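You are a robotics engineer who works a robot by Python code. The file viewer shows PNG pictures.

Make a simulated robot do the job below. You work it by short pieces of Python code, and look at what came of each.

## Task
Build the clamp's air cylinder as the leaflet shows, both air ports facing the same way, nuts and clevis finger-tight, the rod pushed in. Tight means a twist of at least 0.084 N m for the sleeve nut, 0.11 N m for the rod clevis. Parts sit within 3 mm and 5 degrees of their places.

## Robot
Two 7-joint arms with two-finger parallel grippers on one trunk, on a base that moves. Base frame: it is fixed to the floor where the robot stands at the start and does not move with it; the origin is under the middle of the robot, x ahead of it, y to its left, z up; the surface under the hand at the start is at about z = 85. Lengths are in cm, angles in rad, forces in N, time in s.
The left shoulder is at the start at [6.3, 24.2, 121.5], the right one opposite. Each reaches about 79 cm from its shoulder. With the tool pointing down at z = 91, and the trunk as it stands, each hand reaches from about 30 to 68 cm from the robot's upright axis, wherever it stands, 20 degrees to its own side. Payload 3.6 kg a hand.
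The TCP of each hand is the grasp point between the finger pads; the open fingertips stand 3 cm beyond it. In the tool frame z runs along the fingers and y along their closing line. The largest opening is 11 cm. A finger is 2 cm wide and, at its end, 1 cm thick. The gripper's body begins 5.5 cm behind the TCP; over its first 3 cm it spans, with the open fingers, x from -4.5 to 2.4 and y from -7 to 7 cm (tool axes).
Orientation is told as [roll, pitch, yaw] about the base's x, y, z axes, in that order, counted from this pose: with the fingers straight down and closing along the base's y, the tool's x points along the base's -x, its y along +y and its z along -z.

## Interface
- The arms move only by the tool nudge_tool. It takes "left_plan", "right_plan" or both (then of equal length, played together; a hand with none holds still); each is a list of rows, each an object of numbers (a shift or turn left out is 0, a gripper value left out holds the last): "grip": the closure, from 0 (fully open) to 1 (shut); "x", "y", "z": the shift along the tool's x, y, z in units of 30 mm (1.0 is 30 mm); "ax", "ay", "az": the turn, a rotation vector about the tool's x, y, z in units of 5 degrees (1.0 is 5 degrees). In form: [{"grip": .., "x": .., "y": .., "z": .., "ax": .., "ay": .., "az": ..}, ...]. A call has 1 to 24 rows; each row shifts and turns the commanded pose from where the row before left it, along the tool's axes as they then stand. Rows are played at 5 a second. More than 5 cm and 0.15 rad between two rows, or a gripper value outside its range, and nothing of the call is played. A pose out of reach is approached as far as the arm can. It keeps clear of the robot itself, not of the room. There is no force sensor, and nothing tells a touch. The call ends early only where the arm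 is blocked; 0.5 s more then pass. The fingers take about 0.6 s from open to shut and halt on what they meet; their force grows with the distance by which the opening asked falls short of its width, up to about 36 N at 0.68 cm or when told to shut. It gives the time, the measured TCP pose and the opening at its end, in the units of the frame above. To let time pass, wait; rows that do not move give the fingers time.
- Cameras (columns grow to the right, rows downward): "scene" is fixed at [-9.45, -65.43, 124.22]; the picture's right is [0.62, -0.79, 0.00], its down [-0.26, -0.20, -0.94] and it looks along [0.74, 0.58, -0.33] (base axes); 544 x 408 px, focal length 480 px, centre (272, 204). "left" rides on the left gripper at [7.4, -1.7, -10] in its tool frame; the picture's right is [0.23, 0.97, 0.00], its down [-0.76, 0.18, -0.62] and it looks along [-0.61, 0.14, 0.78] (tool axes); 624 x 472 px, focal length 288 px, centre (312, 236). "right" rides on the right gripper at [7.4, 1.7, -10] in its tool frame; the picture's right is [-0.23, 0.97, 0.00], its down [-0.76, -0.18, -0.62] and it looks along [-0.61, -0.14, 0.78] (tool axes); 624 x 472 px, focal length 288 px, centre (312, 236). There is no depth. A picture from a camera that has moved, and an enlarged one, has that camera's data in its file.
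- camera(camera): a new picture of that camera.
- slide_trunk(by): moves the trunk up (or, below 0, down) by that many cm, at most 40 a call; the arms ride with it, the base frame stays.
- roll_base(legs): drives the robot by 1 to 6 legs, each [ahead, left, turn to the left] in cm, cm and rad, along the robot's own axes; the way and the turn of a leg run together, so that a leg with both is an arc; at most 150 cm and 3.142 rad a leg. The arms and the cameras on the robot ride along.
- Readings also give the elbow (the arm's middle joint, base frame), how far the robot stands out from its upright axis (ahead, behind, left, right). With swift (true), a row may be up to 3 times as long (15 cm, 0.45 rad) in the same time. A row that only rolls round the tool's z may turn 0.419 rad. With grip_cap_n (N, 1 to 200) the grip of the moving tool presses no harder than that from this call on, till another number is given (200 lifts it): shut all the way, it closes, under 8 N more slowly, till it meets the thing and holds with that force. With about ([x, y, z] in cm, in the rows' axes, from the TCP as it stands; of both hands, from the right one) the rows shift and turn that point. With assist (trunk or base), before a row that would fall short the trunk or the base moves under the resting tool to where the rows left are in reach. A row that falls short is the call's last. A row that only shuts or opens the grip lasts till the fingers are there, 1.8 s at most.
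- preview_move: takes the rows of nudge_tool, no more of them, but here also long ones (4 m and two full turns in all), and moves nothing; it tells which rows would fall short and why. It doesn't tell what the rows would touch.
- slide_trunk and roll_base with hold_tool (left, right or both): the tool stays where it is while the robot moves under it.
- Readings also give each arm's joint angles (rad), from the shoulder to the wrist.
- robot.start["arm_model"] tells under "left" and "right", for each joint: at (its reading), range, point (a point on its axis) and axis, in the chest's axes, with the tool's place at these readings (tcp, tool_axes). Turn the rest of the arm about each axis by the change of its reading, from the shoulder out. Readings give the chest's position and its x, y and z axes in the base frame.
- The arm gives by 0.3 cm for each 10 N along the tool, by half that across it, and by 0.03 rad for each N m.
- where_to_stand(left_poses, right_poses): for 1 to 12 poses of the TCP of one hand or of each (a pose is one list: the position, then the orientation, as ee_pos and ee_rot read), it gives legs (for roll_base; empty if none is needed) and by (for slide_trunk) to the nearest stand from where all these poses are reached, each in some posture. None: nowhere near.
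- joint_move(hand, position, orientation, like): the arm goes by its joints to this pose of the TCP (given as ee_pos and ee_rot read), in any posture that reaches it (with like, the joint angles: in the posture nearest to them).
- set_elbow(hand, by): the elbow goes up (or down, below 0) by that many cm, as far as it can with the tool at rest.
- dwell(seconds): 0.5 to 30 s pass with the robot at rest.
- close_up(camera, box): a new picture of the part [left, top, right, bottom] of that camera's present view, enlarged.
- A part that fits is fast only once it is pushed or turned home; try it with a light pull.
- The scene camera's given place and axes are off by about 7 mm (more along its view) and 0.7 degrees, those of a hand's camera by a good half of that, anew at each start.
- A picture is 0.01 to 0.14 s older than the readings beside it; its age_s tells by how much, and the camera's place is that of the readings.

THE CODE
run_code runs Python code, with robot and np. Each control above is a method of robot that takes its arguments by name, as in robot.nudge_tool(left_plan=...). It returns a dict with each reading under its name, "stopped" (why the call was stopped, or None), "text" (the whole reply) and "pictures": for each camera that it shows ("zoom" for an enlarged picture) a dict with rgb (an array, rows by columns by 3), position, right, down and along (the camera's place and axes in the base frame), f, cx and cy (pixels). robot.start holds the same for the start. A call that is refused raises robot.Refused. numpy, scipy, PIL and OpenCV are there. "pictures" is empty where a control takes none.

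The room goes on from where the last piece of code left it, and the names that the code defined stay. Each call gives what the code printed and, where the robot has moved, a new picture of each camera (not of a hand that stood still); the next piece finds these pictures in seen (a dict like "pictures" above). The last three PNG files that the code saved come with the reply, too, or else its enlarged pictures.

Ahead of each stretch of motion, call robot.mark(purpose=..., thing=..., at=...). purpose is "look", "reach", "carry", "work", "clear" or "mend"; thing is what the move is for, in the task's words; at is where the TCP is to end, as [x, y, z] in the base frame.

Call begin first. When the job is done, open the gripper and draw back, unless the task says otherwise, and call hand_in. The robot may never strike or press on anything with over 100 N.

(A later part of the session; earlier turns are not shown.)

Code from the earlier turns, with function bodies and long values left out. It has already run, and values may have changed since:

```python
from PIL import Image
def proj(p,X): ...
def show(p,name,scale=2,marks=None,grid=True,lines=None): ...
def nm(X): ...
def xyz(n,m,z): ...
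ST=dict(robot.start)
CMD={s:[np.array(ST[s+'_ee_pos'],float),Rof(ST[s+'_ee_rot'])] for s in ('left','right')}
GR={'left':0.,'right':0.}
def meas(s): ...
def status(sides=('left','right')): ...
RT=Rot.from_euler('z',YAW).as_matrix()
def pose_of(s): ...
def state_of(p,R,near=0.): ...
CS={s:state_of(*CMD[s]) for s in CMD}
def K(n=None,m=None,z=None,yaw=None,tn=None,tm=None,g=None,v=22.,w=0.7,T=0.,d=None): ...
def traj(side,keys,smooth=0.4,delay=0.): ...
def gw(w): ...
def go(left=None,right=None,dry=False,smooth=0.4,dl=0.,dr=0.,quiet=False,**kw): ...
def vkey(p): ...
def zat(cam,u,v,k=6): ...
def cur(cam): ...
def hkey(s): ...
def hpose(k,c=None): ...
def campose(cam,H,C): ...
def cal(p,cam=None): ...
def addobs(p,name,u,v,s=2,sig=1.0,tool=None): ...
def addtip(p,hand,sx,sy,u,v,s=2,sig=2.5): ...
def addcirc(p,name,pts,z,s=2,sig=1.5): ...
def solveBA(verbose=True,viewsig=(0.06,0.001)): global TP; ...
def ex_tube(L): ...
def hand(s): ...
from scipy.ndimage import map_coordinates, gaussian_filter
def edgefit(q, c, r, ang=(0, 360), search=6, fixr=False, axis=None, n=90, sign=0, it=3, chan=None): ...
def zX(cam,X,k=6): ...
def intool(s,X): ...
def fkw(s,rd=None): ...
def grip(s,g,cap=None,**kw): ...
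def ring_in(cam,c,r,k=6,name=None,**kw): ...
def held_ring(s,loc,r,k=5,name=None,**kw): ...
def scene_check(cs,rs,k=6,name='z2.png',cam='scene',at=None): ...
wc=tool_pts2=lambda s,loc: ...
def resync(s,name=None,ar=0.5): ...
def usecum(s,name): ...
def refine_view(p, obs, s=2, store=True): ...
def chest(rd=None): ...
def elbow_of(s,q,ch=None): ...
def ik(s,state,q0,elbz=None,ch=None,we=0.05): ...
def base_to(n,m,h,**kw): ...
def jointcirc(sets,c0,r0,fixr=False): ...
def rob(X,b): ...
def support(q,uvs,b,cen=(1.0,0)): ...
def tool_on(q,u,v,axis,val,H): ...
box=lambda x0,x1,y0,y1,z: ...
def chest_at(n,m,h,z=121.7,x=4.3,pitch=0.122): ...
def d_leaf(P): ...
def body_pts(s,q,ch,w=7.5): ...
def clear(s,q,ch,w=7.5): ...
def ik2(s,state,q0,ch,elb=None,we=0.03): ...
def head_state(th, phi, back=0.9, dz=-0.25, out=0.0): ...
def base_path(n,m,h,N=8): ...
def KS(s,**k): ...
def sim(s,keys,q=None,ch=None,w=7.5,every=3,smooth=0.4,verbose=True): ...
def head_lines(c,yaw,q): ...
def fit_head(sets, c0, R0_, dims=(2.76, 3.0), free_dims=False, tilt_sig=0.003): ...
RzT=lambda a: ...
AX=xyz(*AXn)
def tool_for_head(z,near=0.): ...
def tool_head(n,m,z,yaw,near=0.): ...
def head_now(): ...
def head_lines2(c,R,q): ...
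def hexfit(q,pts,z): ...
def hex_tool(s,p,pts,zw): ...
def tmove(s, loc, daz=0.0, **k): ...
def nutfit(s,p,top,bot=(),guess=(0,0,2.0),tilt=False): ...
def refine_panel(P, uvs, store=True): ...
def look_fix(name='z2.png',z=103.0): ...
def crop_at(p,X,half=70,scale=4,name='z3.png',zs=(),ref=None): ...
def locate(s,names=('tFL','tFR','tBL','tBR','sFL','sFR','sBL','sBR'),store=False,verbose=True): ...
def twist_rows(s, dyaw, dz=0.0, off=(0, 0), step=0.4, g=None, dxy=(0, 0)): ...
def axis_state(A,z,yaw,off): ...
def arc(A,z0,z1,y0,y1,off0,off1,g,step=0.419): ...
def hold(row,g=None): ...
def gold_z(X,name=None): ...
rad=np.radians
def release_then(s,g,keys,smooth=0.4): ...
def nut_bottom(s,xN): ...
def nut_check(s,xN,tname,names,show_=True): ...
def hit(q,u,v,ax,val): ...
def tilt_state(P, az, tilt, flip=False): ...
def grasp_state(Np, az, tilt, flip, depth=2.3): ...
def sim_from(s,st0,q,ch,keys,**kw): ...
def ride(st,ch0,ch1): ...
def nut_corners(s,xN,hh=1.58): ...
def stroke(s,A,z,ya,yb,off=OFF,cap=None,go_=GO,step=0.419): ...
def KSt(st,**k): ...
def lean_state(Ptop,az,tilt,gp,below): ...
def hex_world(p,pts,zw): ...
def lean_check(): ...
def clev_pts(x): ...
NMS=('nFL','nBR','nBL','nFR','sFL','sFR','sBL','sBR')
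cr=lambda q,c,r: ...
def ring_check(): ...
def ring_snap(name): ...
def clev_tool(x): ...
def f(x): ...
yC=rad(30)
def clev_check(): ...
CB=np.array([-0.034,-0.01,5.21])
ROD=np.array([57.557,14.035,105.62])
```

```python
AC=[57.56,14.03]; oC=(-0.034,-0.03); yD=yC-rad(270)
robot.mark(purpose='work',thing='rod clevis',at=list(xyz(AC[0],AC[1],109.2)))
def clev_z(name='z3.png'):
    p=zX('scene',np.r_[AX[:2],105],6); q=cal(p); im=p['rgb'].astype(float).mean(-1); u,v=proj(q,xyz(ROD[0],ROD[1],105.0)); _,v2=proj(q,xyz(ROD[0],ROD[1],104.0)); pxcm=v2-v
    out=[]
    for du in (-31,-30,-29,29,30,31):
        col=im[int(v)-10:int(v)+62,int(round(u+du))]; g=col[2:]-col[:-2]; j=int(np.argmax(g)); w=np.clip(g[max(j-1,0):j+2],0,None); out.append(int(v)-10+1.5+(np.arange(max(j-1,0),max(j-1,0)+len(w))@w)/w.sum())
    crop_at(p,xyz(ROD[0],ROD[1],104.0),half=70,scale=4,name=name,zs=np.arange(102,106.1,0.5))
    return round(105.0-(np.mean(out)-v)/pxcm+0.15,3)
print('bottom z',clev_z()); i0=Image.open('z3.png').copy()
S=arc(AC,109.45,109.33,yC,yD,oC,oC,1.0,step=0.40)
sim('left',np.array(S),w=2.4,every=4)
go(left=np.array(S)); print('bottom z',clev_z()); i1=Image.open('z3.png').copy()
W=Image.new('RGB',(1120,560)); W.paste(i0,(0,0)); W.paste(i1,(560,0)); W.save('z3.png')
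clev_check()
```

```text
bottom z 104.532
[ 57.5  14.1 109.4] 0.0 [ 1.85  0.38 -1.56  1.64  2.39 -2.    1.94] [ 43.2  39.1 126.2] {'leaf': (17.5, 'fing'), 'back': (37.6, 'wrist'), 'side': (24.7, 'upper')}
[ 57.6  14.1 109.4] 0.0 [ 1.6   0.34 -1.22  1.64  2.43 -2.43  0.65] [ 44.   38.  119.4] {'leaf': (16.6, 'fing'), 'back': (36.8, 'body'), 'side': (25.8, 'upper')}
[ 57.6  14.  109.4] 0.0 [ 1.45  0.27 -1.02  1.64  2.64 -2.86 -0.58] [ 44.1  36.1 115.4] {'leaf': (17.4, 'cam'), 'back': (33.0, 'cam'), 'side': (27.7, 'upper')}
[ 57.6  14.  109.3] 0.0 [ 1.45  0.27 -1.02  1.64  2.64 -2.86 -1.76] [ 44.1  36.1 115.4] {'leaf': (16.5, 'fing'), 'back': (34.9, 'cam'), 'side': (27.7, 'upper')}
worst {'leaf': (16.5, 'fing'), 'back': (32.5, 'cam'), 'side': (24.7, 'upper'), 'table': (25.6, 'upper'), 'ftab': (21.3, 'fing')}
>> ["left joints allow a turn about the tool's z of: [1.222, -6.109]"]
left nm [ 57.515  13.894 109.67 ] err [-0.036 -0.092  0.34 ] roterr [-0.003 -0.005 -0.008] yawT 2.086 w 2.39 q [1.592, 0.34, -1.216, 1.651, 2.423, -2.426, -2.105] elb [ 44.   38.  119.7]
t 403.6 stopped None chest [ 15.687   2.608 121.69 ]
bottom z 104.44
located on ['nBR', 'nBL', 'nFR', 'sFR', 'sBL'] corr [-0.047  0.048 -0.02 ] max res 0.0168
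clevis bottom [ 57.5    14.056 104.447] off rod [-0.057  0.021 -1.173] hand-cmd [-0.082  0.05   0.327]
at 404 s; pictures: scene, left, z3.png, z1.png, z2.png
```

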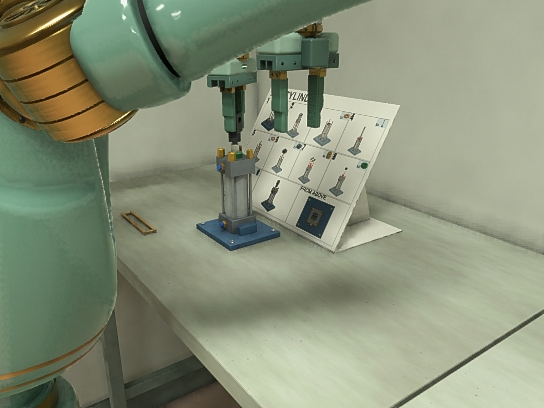

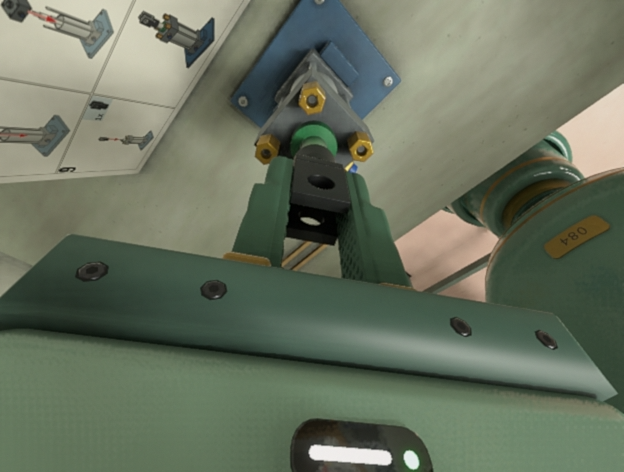

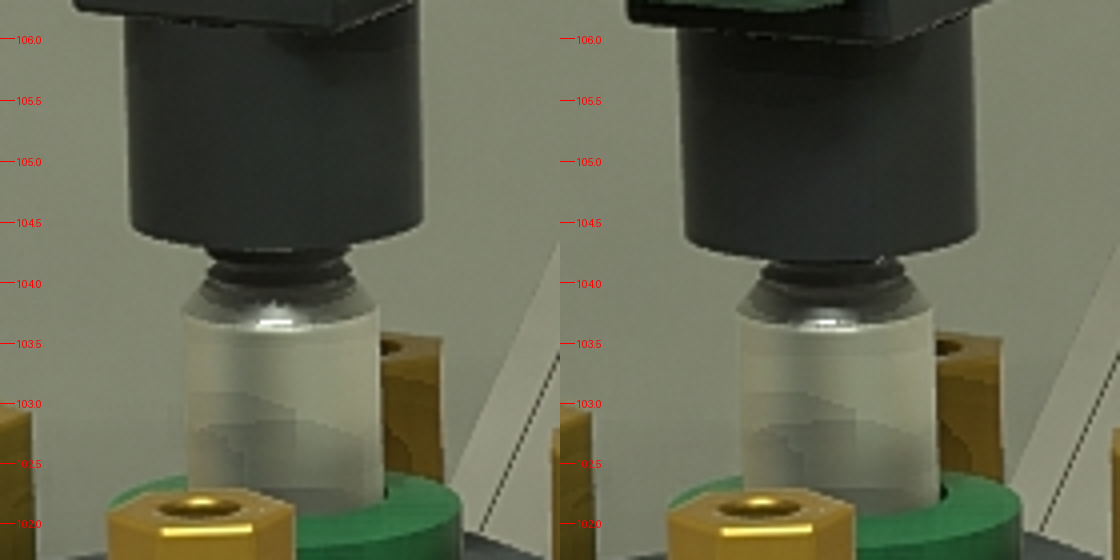

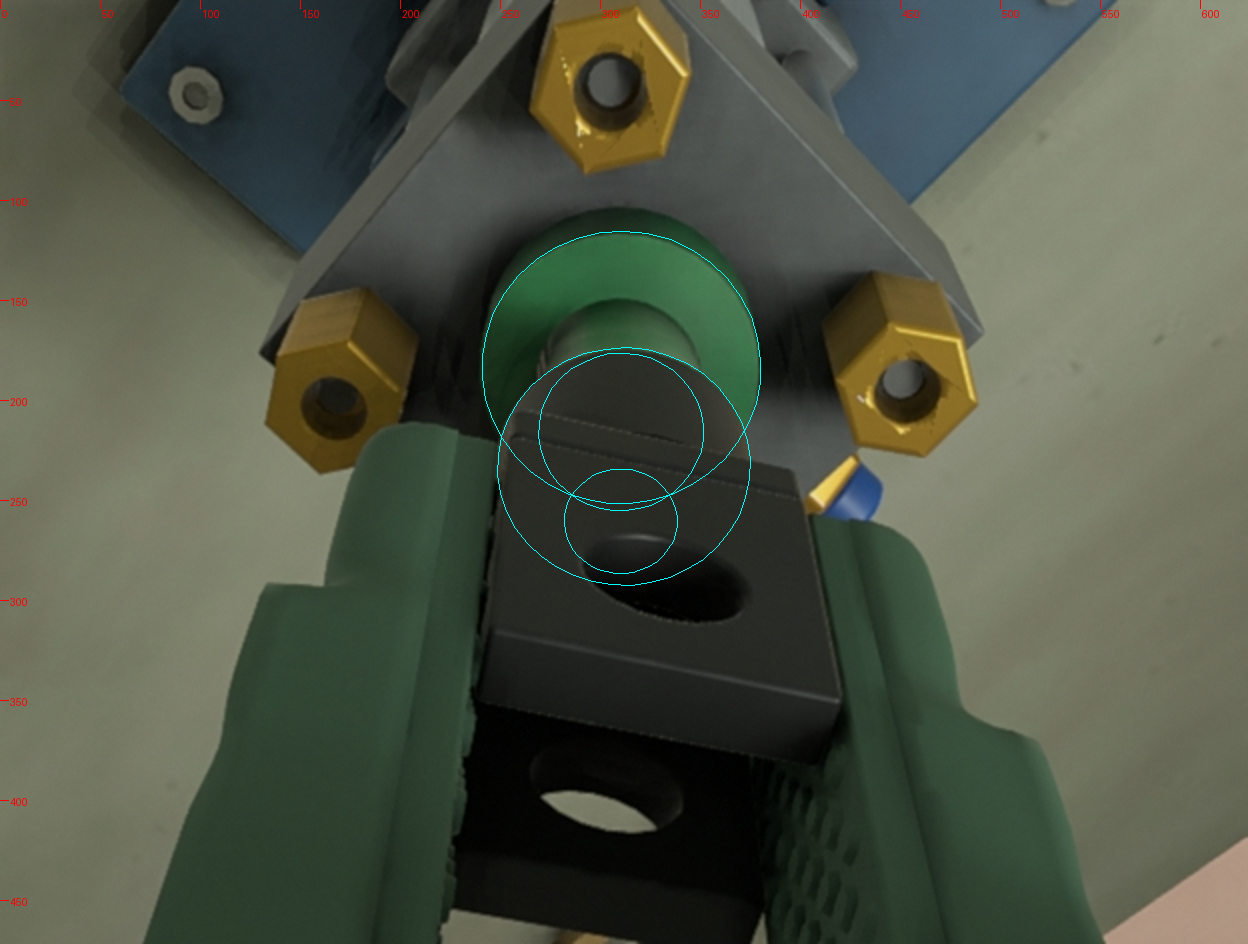

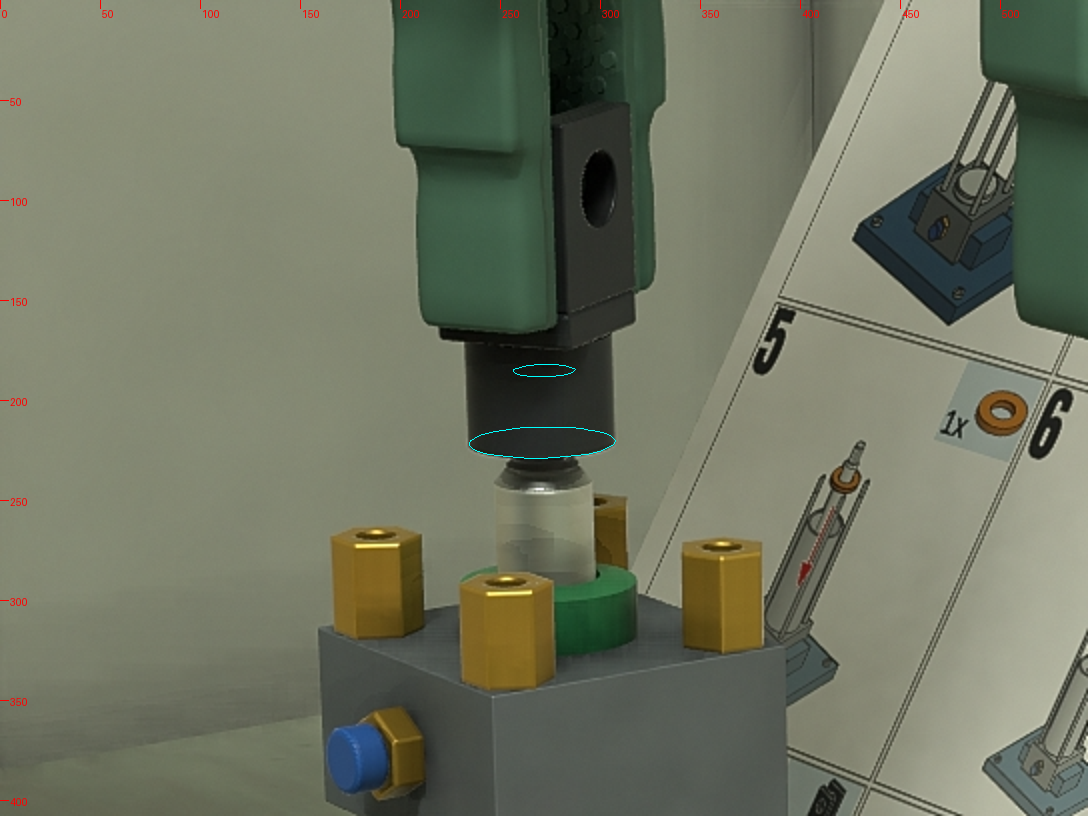

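```python
AC=[57.58,14.02]; GOc=gw(4.1)
def cstroke(ya,yb,cap=None,step=0.419,z0=109.45):
    st=np.r_[CS['left'],GR['left']]; S=hold(st,GOc)
    S+=arc(AC,CS['left'][2],z0,CS['left'][5],ya,oC,oC,GOc); S+=hold(S[-1]); S+=hold(S[-1],1.0)
    S+=arc(AC,z0,z0-0.125*(ya-yb)/(2*np.pi),ya,yb,oC,oC,1.0,step)
    kw={} if cap is None else dict(grip_cap_n=cap)
    S=np.array(S); n1=len(S)-len(arc(AC,z0,z0,ya,yb,oC,oC,1.0,step))
    import io,contextlib
    with contextlib.redirect_stdout(io.StringIO()) as b:
        if len(S)>24: go(left=S[:n1],quiet=True,**kw); go(left=S[n1:],quiet=True)
        else: go(left=S,quiet=True,**kw)
    if 'STOP' in b.getvalue(): print(b.getvalue())
    P_,R_=meas('left'); lag=state_of(P_,R_,yb)[5]-yb
    print('w',ST['left_gripper_width'],'lag',round(lag,4),'err',nm(P_-CMD['left'][0]).round(2),'t',ST['t'],'j',ST['left_joint angles'][4:],end=' '); return lag
zs=[104.44]; pics=[]
for i in range(4):
    lag=cstroke(yC,yD,cap=14); zs.append(clev_z()); print('bottom z',zs[-1]); pics.append(Image.open('z3.png').copy())
    if ST['left_gripper_width']>2.47 or lag>0.004 or zs[-2]-zs[-1]<0.05: break
W=Image.new('RGB',(560*len(pics),560)); [W.paste(im,(560*i,0)) for i,im in enumerate(pics)]; W.save('z3.png')
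```

```text
w 2.39 lag 0.0016 err [0.05 0.   0.1 ] t 411.2 j [2.419, -2.424, -2.096] bottom z 104.409
at 411 s; pictures: scene, z3.png
```

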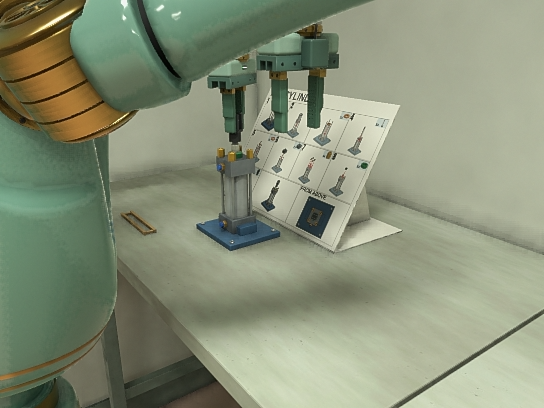

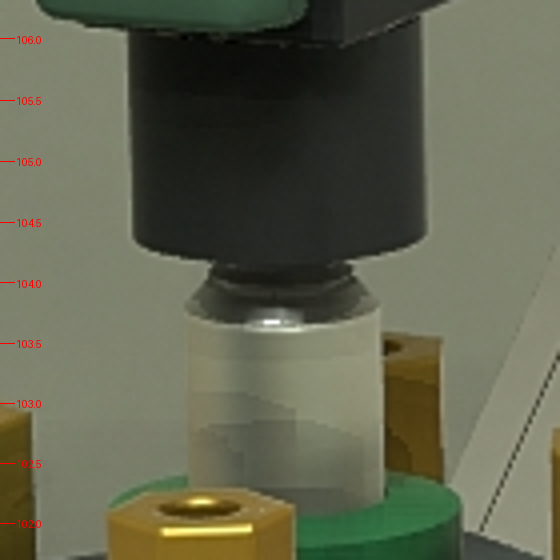

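```python
def rod_z():
    p=zX('scene',np.r_[AX[:2],105],6); q=cal(p); im=p['rgb'].astype(float).mean(-1); u,v=proj(q,xyz(ROD[0],ROD[1],104.0)); _,v2=proj(q,xyz(ROD[0],ROD[1],103.0)); pxcm=v2-v
    out=[]
    for du in (-14,-12,-10,10,12,14):
        v0=int(v)-8; col=im[v0:int(v)+30,int(round(u+du))]; g=col[2:]-col[:-2]; j=int(np.argmax(g)); w=np.clip(g[max(j-1,0):j+2],0,None); out.append(v0+1.5+(np.arange(max(j-1,0),max(j-1,0)+len(w))@w)/w.sum())
    return round(104.0-(np.median(out)-v)/pxcm+0.15,3)
print(rod_z())
def edge_of(im):
    a=np.array(im).astype(float).mean(-1); r=[]
    for x in (225,235,320,330):
        g=a[304:350,x]-a[296:342,x]; r.append(300+np.argmax(g))
    c=[]
    for x in (150,160,395,405):
        g=a[204:290,x]-a[196:282,x]; c.append(200+np.argmax(g))
    return np.mean(r),np.mean(c)
for im in (i0,i1,pics[0]): r,c=edge_of(im); print(r,c,(r-c)/121)
W=Image.new('RGB',(1680,560)); [W.paste(im,(560*i,0)) for i,im in enumerate((i0,i1,pics[0]))]; W.save('z3.png')
```

```text
103.813
322.25 235.0 0.7210743801652892
323.0 246.0 0.6363636363636364
322.0 250.0 0.5950413223140496
at 411 s; pictures: z3.png
```

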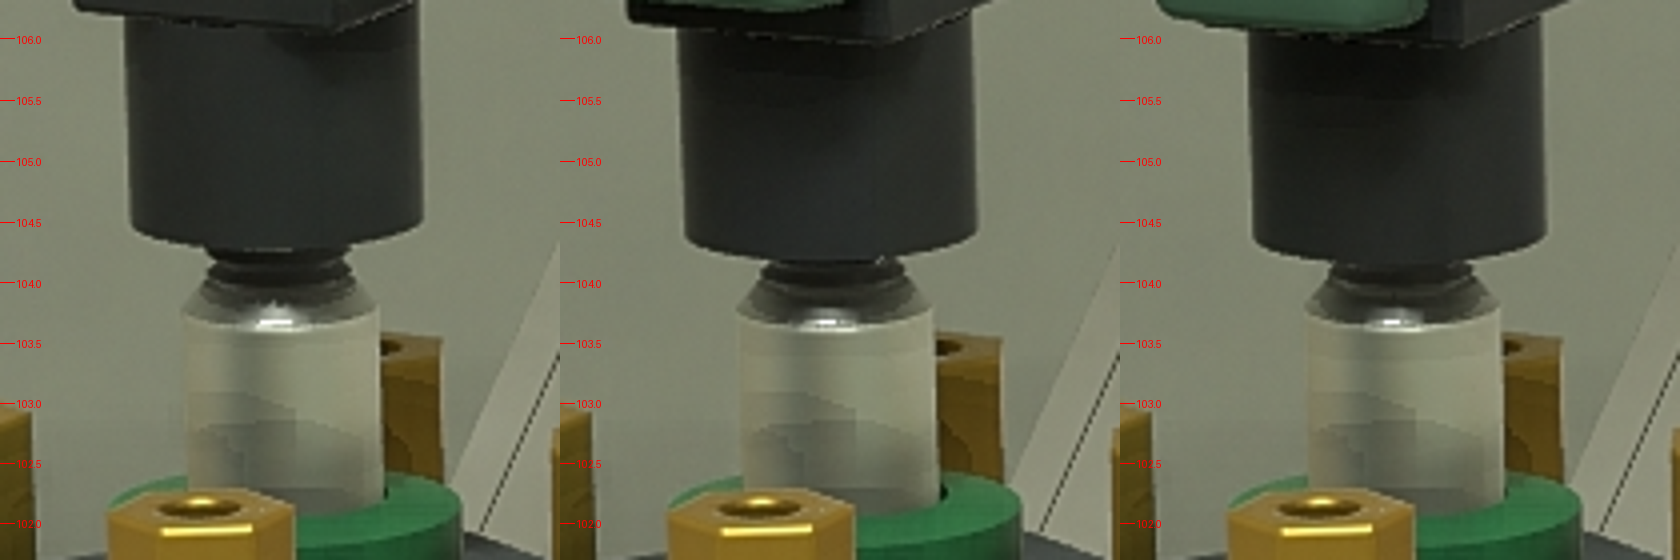

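```python
TH=1.5; ZH=104.75
def hold_state(az,back=0.):
    st=tilt_state([0,0,0],az,TH); st[5]=az-np.pi; R=RT.T@pose_of(st)[1]; st[:3]=np.array([ROD[0],ROD[1],ZH])-R@np.array([0,0,1.7+back]); return st
for az in (90,75):
    s1=hold_state(rad(az),5.0); s2=hold_state(rad(az)); print(az,s1.round(2),s2.round(2))
    kH=[KSt(s1,g=gw(3.4)),KSt(s2,v=10)]
    q,st=sim_from('right',CS['right'],np.array(ST['right_joint angles']),chest(),kH,w=3.4,every=3)
    bp=body_pts('right',q,chest(),3.4); print({k:(v[0].min(0).round(1).tolist(),v[0].max(0).round(1).tolist()) for k,v in bp.items() if k in('cam','body','fing','wrist')})
print(nm(ST['left_elbow']),CS['left'])
```

```text
90 [ 57.56   7.35 105.22   1.5   -0.    -1.57] [ 57.56  12.34 104.87   1.5   -0.    -1.57]
[ 53.1 -10.6 113.8] 0.0 [ 2.17  0.79 -1.75  2.06 -1.78  1.85 -0.8 ] [ 44.2 -38.8 132. ] {'leaf': (22.7, 'fing'), 'back': (41.5, 'body'), 'side': (69.7, 'cam')}
[ 54.2  -6.1 111.7] 0.0 [ 1.94  0.87 -1.6   2.08 -1.69  1.48 -0.69] [ 44.5 -40.6 126.9] {'leaf': (20.2, 'fing'), 'back': (40.4, 'body'), 'side': (69.7, 'cam')}
[ 55.4  -1.3 109.4] 0.0 [ 1.65  0.91 -1.48  2.08 -1.57  1.03 -0.66] [ 44.3 -41.5 120.9] {'leaf': (18.2, 'fing'), 'back': (39.2, 'body'), 'side': (67.1, 'fing')}
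[ 56.6   3.6 107. ] 0.0 [ 1.29  0.85 -1.32  1.99 -1.34  0.64 -0.88] [ 44.1 -40.2 113.3] {'leaf': (14.9, 'body'), 'back': (38.0, 'body'), 'side': (61.9, 'fing')}
[ 57.5   8.6 105.2] 0.0 [ 0.95  0.64 -1.09  1.82 -1.12  0.57 -1.3 ] [ 42.8 -35.2 104.5] {'leaf': (12.2, 'body'), 'back': (37.1, 'body'), 'side': (56.9, 'fing')}
[ 57.6  12.3 104.9] 0.0 [ 0.99  0.54 -1.14  1.76 -1.15  0.51 -1.24] [ 44.2 -32.2 104.2] {'leaf': (12.0, 'body'), 'back': (37.1, 'body'), 'side': (53.2, 'fing')}
worst {'leaf': (12.0, 'body'), 'back': (37.1, 'body'), 'side': (53.2, 'fing'), 'table': (14.4, 'upper'), 'ftab': (18.7, 'fing')}
{'wrist': ([57.6, -6.6, 106.2], [57.6, -6.6, 106.2]), 'body': ([52.1, 1.5, 100.7], [63.1, 7.0, 108.0]), 'cam': ([59.3, 1.9, 113.0], [59.3, 1.9, 113.0]), 'fing': ([54.2, 6.8, 103.7], [61.0, 15.4, 106.3])}
75 [ 55.83   7.58 105.22   1.45  -0.39  -1.83] [ 57.12  12.4  104.87   1.45  -0.39  -1.83]
[ 53.1 -10.6 113.8] 0.0 [ 2.17  0.79 -1.75  2.07 -1.79  1.85 -0.79] [ 44.2 -38.8 132.1] {'leaf': (22.7, 'fing'), 'back': (41.6, 'body'), 'side': (69.7, 'cam')}
[ 53.7  -6.1 111.7] 0.0 [ 1.96  0.89 -1.6   2.17 -1.79  1.45 -0.52] [ 44.1 -41.  127.1] {'leaf': (20.5, 'fing'), 'back': (41.4, 'body'), 'side': (69.6, 'cam')}
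[ 54.5  -1.2 109.4] 0.0 [ 1.68  0.94 -1.51  2.24 -1.91  0.97 -0.23] [ 43.7 -42.2 121.4] {'leaf': (18.7, 'fing'), 'back': (41.1, 'body'), 'side': (66.6, 'fing')}
[ 55.2   3.7 107.1] 0.0 [ 1.31  0.9  -1.4   2.22 -2.19  0.5   0.06] [ 43.3 -41.3 113.8] {'leaf': (17.1, 'fing'), 'back': (40.8, 'body'), 'side': (61.2, 'fing')}
[ 56.1   8.7 105.2] 0.0 [ 0.97  0.71 -1.23  2.05 -2.35  0.2   0.14] [ 42.2 -37.1 105.5] {'leaf': (14.8, 'body'), 'back': (40.1, 'body'), 'side': (56.2, 'fing')}
[ 57.1  12.4 104.9] 0.0 [ 0.97  0.58 -1.22  1.95 -2.4   0.24  0.13] [ 43.4 -33.4 104. ] {'leaf': (13.8, 'body'), 'back': (39.1, 'body'), 'side': (52.5, 'fing')}
worst {'leaf': (13.8, 'body'), 'back': (39.1, 'body'), 'side': (52.5, 'fing'), 'table': (14.2, 'upper'), 'ftab': (18.7, 'fing')}
{'wrist': ([52.2, -5.9, 106.2], [52.2, -5.9, 106.2]), 'body': ([49.1, 0.7, 100.7], [61.1, 8.7, 108.0]), 'cam': ([56.1, 1.9, 113.0], [56.1, 1.9, 113.0]), 'fing': ([52.4, 6.1, 103.7], [60.5, 16.1, 106.3])}
[ 43.858  38.148 119.65 ] [ 57.571  13.976 109.356   0.      0.     -4.189]
at 411 s; pictures: none, as the robot has not moved
```

```python
s1=hold_state(rad(90),5.0); s2=hold_state(rad(90))
robot.mark(purpose='reach',thing='piston rod',at=list(xyz(*s2[:3])))
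go(left=traj('left',[K(d=[0,0,2.85],v=3)],0.4,0.3),right=[KSt(s1,g=gw(3.4))])
locate('left',names=NMS); print('clevis bottom',nm(wc('left',CB)),'hand-cmd',nm(hand('left')[0]-CMD['left'][0]))
pr=zX('right',xyz(ROD[0],ROD[1],105),2.5); q=cal(pr); show(pr,'z1.png',lines=[cr(q,xyz(ROD[0],ROD[1],z),0.8) for z in (103.75,105.75)]+[cr(q,xyz(ROD[0],ROD[1],102.17),1.45)])
p2=zX('scene',np.r_[AX[:2],106],5); show(p2,'z2.png')
```

```text
>> ["left joints allow a turn about the tool's z of: [1.222, -5.934]", "right joints allow a turn about the tool's z of: [6.109, -1.745]"]
left nm [ 57.607  14.078 112.19 ] err [ 0.036  0.102 -0.016] roterr [-0.004 -0.001  0.005] yawT 2.099 w 2.39 q [1.693, 0.344, -1.26, 1.621, 2.496, -2.398, -2.112] elb [ 44.1  38.3 122.3]
right nm [ 57.344   7.416 105.35 ] err [-0.213  0.065  0.126] roterr [-0.003 -0.001  0.001] yawT -1.545 w 3.49 q [0.939, 0.674, -1.068, 1.85, -1.096, 0.585, -1.316] elb [ 42.  -36.2 104.6]
t 414.3 stopped None chest [ 15.688   2.535 121.77 ]
located on ['nBR', 'nBL', 'nFR', 'sBL'] corr [-0.044 -0.    -0.018] max res 0.009600000000000001
clevis bottom [ 57.587  14.106 107.009] hand-cmd [0.013 0.115 0.013]
at 414 s; pictures: scene, right, left, z1.png, z2.png
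```

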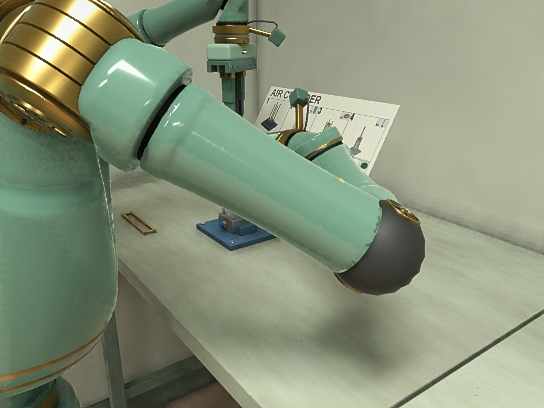

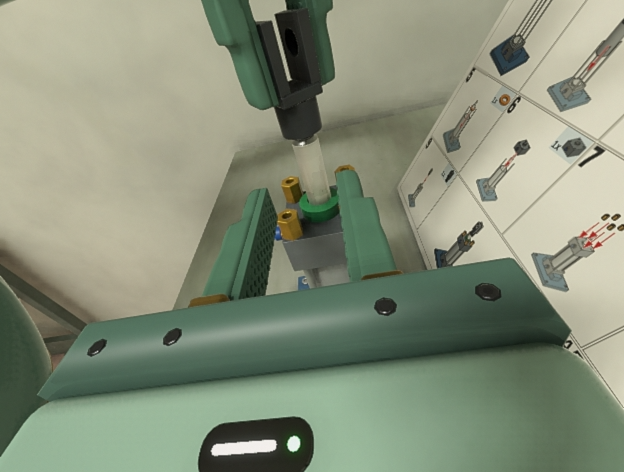

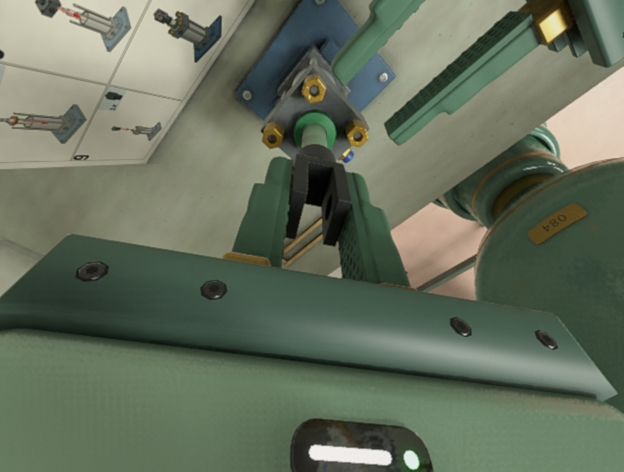

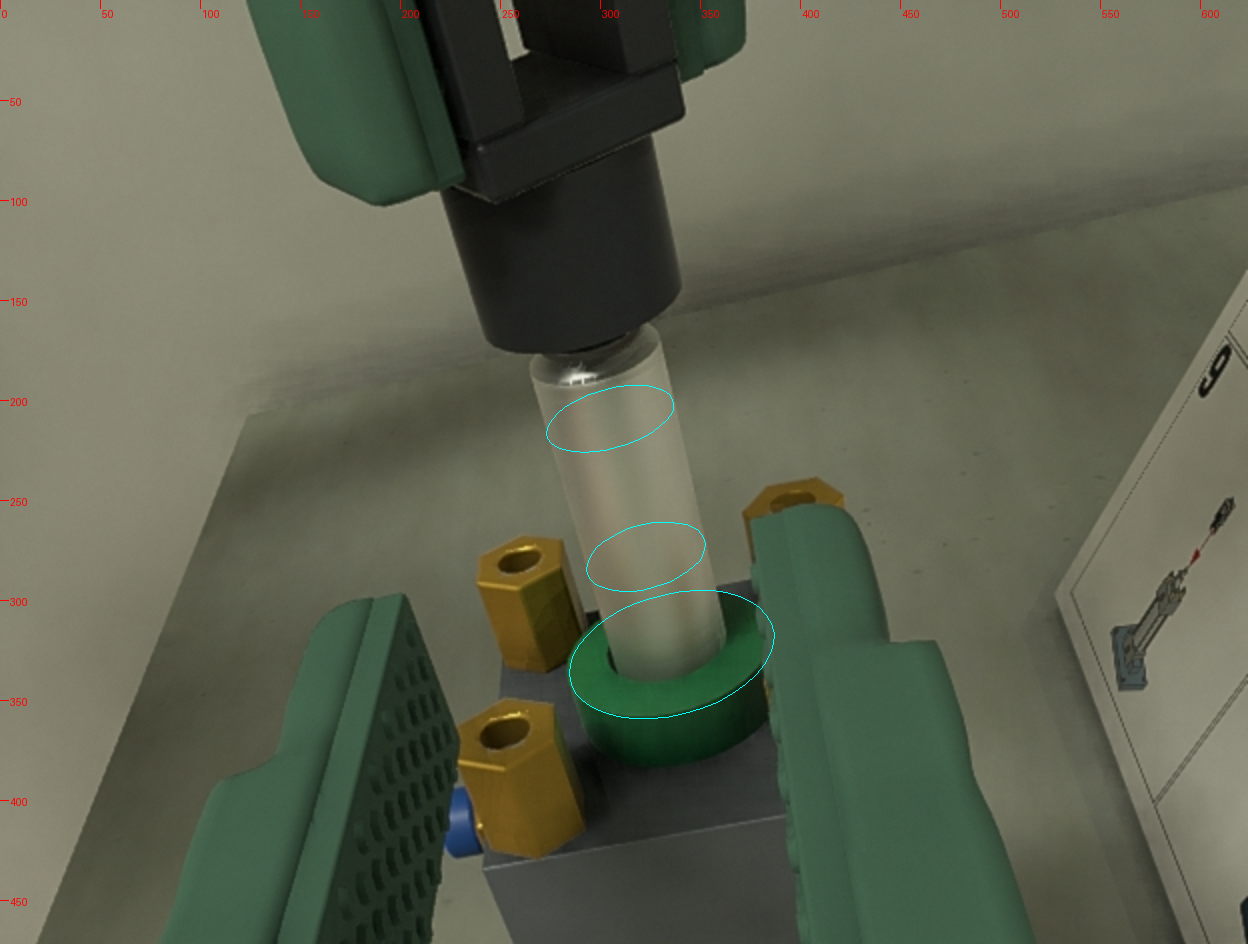

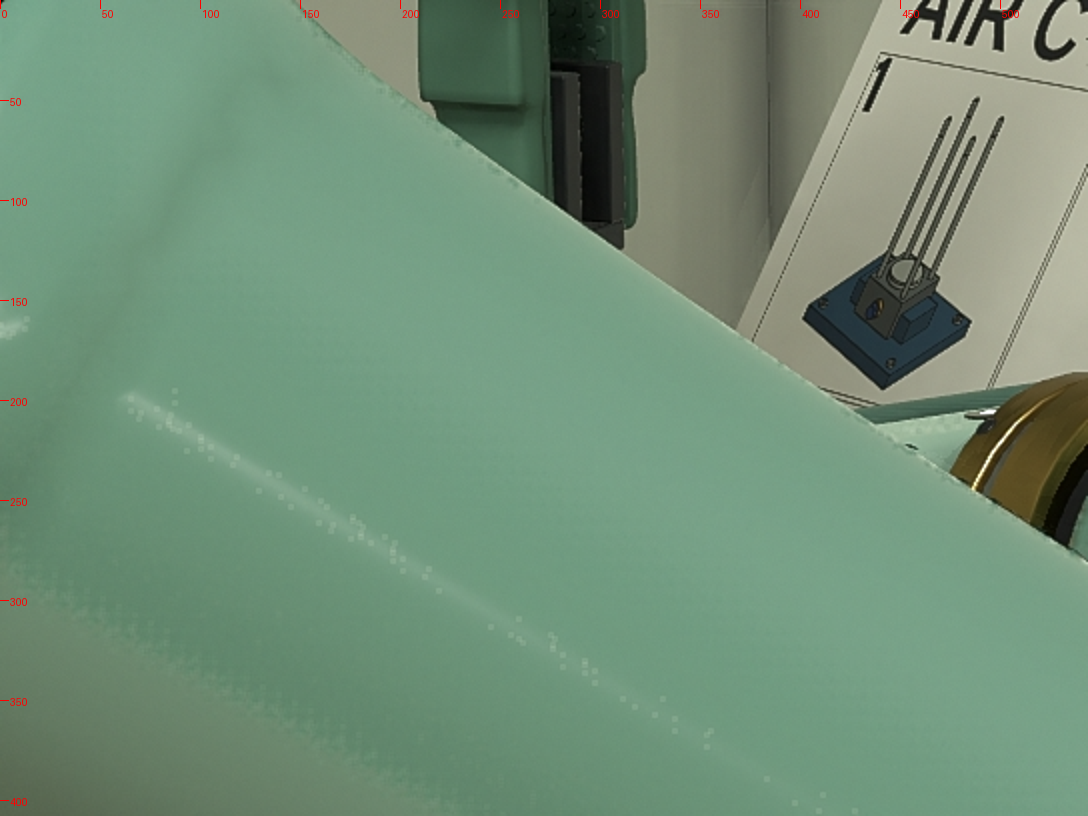

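```python
s2c=s2.copy(); s2c[0]+=0.10
go(right=[KSt(s2c,v=8,g=gw(3.0))])
locate('right',names=('nFL','nFR','nBR','nBL'))
print('rod in tool',intool('right',xyz(ROD[0],ROD[1],ZH)))
pr=zX('right',xyz(ROD[0],ROD[1],106),2.5); q=cal(pr); show(pr,'z1.png',lines=[cr(q,xyz(ROD[0],ROD[1],z),0.8) for z in (103.75,105.75)]+[cr(q,xyz(ROD[0],ROD[1],102.17),1.45)])
```

```text
>> ["right joints allow a turn about the tool's z of: [6.109, -1.745]"]
right nm [ 57.532  12.574 104.82 ] err [-0.125  0.235 -0.05 ] roterr [-0.003  0.003  0.001] yawT -1.593 w 2.96 q [0.995, 0.534, -1.143, 1.761, -1.154, 0.513, -1.239] elb [ 44.3 -32.1 104.1]
t 416.0 stopped None chest [ 15.698   2.538 121.77 ]
no landmarks
rod in tool [-0.     0.026  1.555]
at 416 s; pictures: scene, right, z1.png
```

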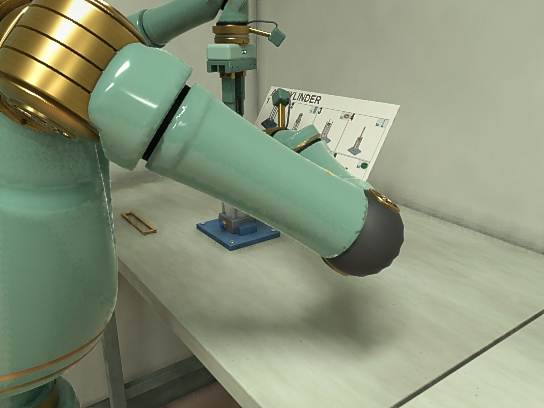

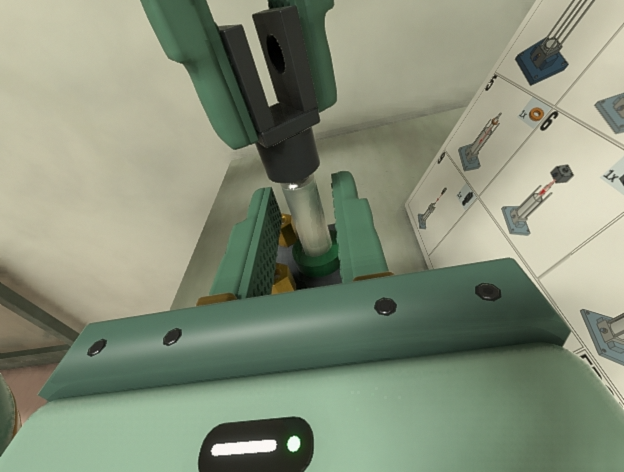

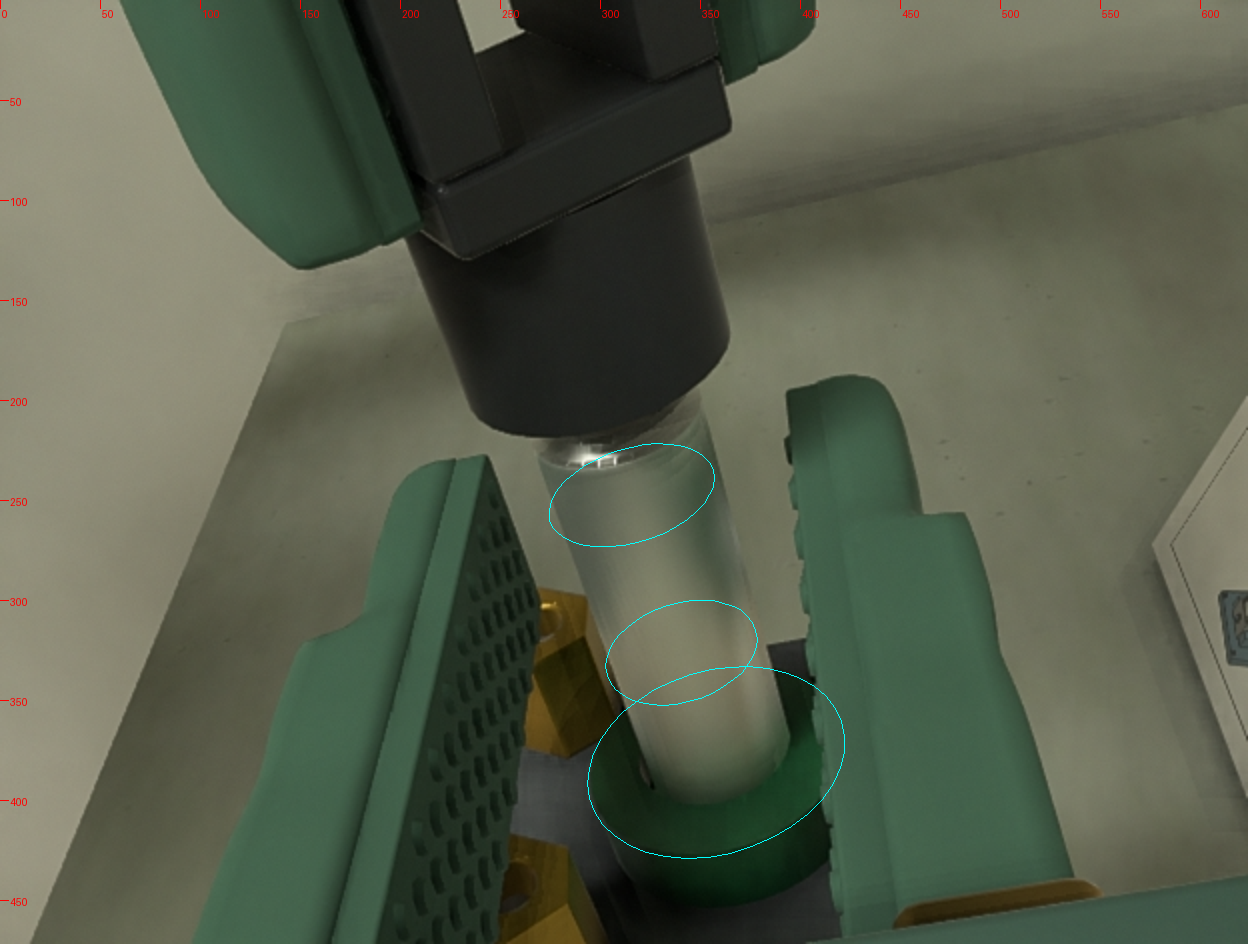

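```python
grip('right',1.0,cap=32)
robot.mark(purpose='work',thing='rod clevis',at=list(xyz(AC[0],AC[1],112.2)))
BOX=None
def rview():
    global BOX
    if BOX is None: BOX=proj(cal(cur('right')),xyz(ROD[0],ROD[1],107.0))
    p=zat('right',BOX[0],BOX[1],5); a=p['rgb'].astype(float).mean(-1); q=cal(p)
    # barrel's lower rim: fit its height by the strongest dark-to-light edge on both flanks
    zz=np.arange(106.5,107.6,0.005); t=np.r_[np.radians(np.arange(-170,-135,3)),np.radians(np.arange(-45,-10,3))]; sc=[]
    im=gaussian_filter(a,0.8)
    for z in zz:
        f=lambda dz:(lambda U:map_coordinates(im,[U[:,1]-.5,U[:,0]-.5],order=1))(proj(q,np.array([xyz(ROD[0]+1.19*np.cos(x),ROD[1]+1.19*np.sin(x),z+dz) for x in t])))
        sc.append((f(-0.05)-f(0.05)).mean())
    return p,round(float(zz[np.argmax(sc)]),3)
p,z=rview(); pics=[Image.fromarray(p['rgb'])]; zs=[z]; print('rim',z)
for i in range(3):
    lag=cstroke(yC,yD,cap=10,z0=112.25); p,z=rview(); zs.append(z); pics.append(Image.fromarray(p['rgb'])); print('rim',z,'right w',ST['right_gripper_width'])
    if ST['left_gripper_width']>2.47 or lag>0.006 or zs[-2]-zs[-1]<0.03: break
W=Image.new('RGB',(624*2,472*2)); [W.paste(im,(624*(i%2),472*(i//2))) for i,im in enumerate(pics)]; W.save('z3.png')
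```

```text
grip right 1.54 t 416.8 None
rim 107.09
w 2.38 lag 0.0015 err [-0.02  0.16  0.1 ] t 424.7 j [2.498, -2.4, -2.112] rim 107.02 right w 1.54
w 2.4 lag -0.0025 err [ 0.01  0.11 -0.12] t 432.9 j [2.505, -2.419, -2.103] rim 106.84 right w 1.54
w 2.38 lag -0.0065 err [0.03 0.22 0.09] t 440.7 j [2.51, -2.431, -2.093] rim 106.78 right w 1.54
at 441 s; pictures: scene, right, z3.png
```

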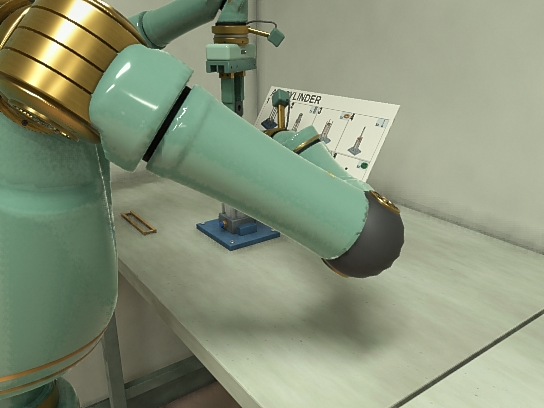

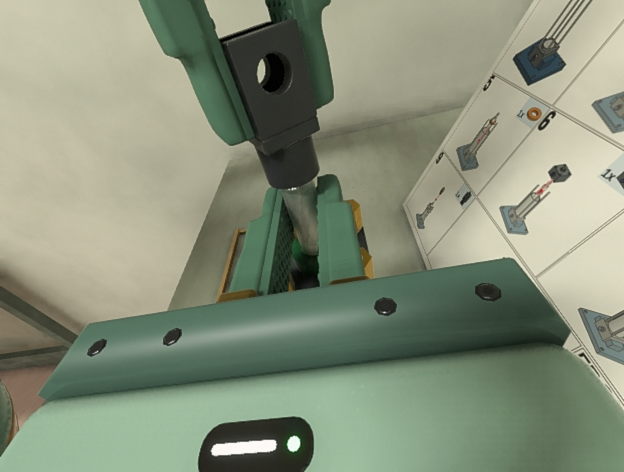

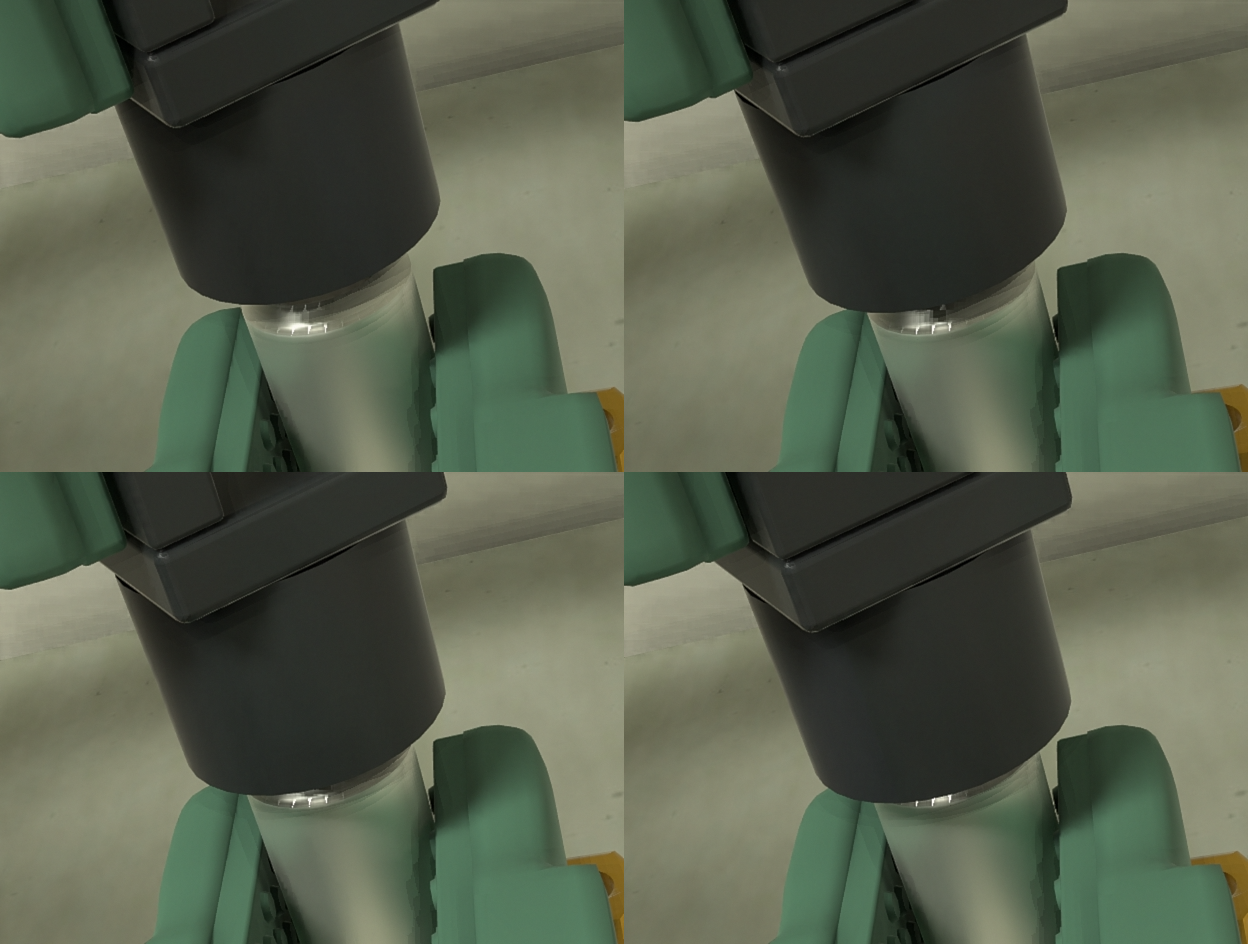

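```python
yy=yC-rad(168); lag=cstroke(yC,yy,z0=112.25); print()
while ST['left_gripper_width']<2.50 and yy>rad(-280):
    go(left=np.array(arc(AC,CS['left'][2],CS['left'][2]-0.008,yy,yy-rad(23.9),oC,oC,1.0)),quiet=True); yy-=rad(23.9)
    print(round(np.degrees(yy)),'w',ST['left_gripper_width'],'lag',round(state_of(*meas('left'),yy)[5]-yy,4),'right',nm(meas('right')[0]-CMD['right'][0]).round(2),ST['right_gripper_width'])
p,z=rview(); print(z); show(p,'z1.png')
```

```text
w 2.41 lag -0.0035 err [-0.02  0.33  0.06] t 447.3 j [2.459, -2.213, -0.471] 
>> ["left joints allow a turn about the tool's z of: [2.618, -4.712]"]
-162 w 2.41 lag -0.0044 right [-0.07  0.16 -0.04] 1.54
>> ["left joints allow a turn about the tool's z of: [2.094, -5.061]"]
-186 w 2.41 lag -0.0004 right [-0.11  0.12 -0.03] 1.54
>> ["left joints allow a turn about the tool's z of: [1.745, -5.411]"]
-210 w 2.41 lag -0.0003 right [-0.12  0.12 -0.03] 1.54
>> ["left joints allow a turn about the tool's z of: [1.222, -5.934]"]
-234 w 2.41 lag 0.0008 right [-0.08  0.1  -0.07] 1.54
>> ["left joints allow a turn about the tool's z of: [0.873, -6.283]"]
-257 w 2.41 lag 0.005 right [-0.13  0.08 -0.06] 1.54
>> ["left joints allow a turn about the tool's z of: [0.524, -6.283]"]
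-281 w 2.43 lag 0.0011 right [-0.07  0.01 -0.11] 1.55
106.72
at 451 s; pictures: scene, left, z1.png
```

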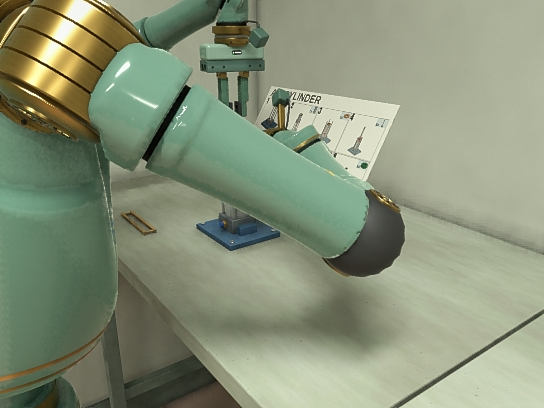

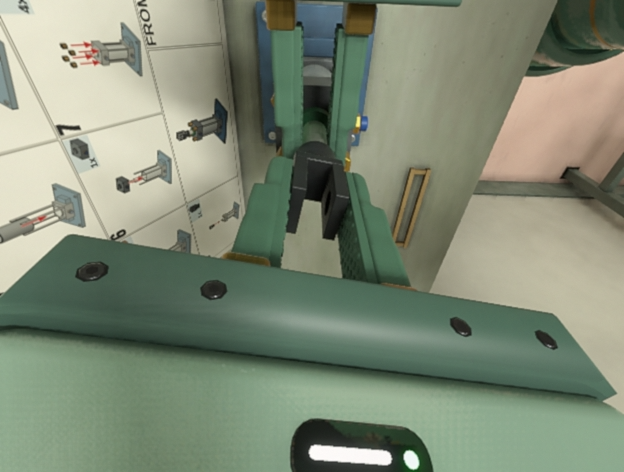

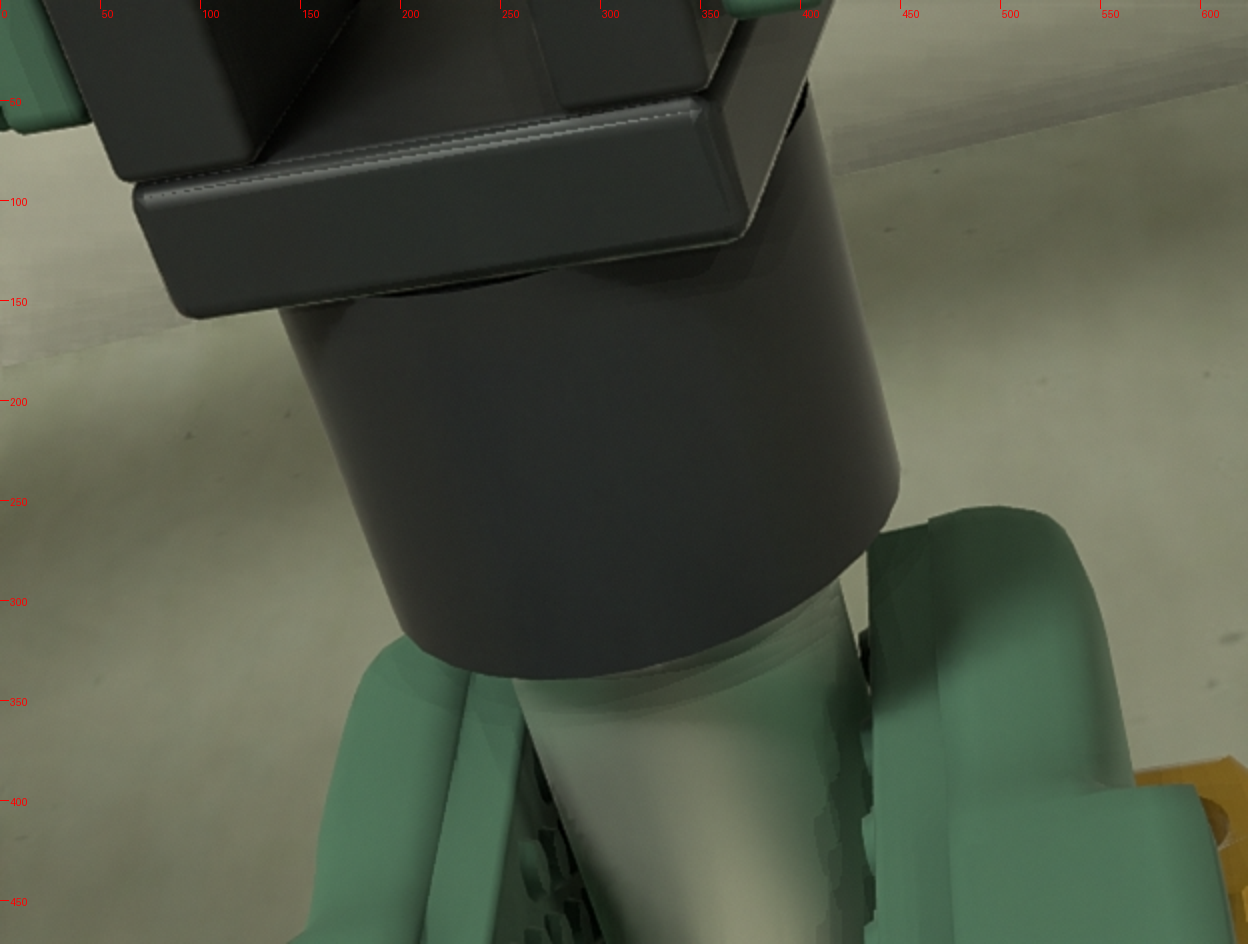

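```python
pL0=zX('left',wc('left',[0,0,1.2]),4)
go(left=np.array(arc(AC,CS['left'][2],CS['left'][2]-0.005,yy,yy-rad(20),oC,oC,1.0,step=0.18))); yy-=rad(20)
print(np.degrees(yy),'lag',round(state_of(*meas('left'),yy)[5]-yy,4)); status(('right',))
p,z=rview(); print(z); show(p,'z1.png')
pL1=zX('left',wc('left',[0,0,1.2]),4)
W=Image.new('RGB',(1248,472)); W.paste(Image.fromarray(pL0['rgb']),(0,0)); W.paste(Image.fromarray(pL1['rgb']),(624,0)); W.save('z2.png')
```

```text
>> ["left joints allow a turn about the tool's z of: [0.175, -6.283]"]
left nm [ 57.401  14.068 112.08 ] err [-0.136  0.062 -0.059] roterr [ 0.003 -0.004  0.004] yawT 1.027 w 2.43 q [1.588, 0.304, -1.117, 1.628, 2.594, -2.658, -2.979] elb [ 44.4  37.3 119.6]
t 452.2 stopped None chest [ 15.804   2.601 121.7  ]
-301.3999999999999 lag 0.0042
right nm [ 57.592  12.373 104.77 ] err [-0.065  0.033 -0.1  ] roterr [-0.002 -0.    -0.001] yawT -1.563 w 1.53 q [0.997, 0.538, -1.148, 1.768, -1.161, 0.499, -1.229] elb [ 44.  -32.  104.2]
t 452.2 stopped None chest [ 15.804   2.601 121.7  ]
106.69
at 452 s; pictures: scene, left, z1.png, z2.png
```

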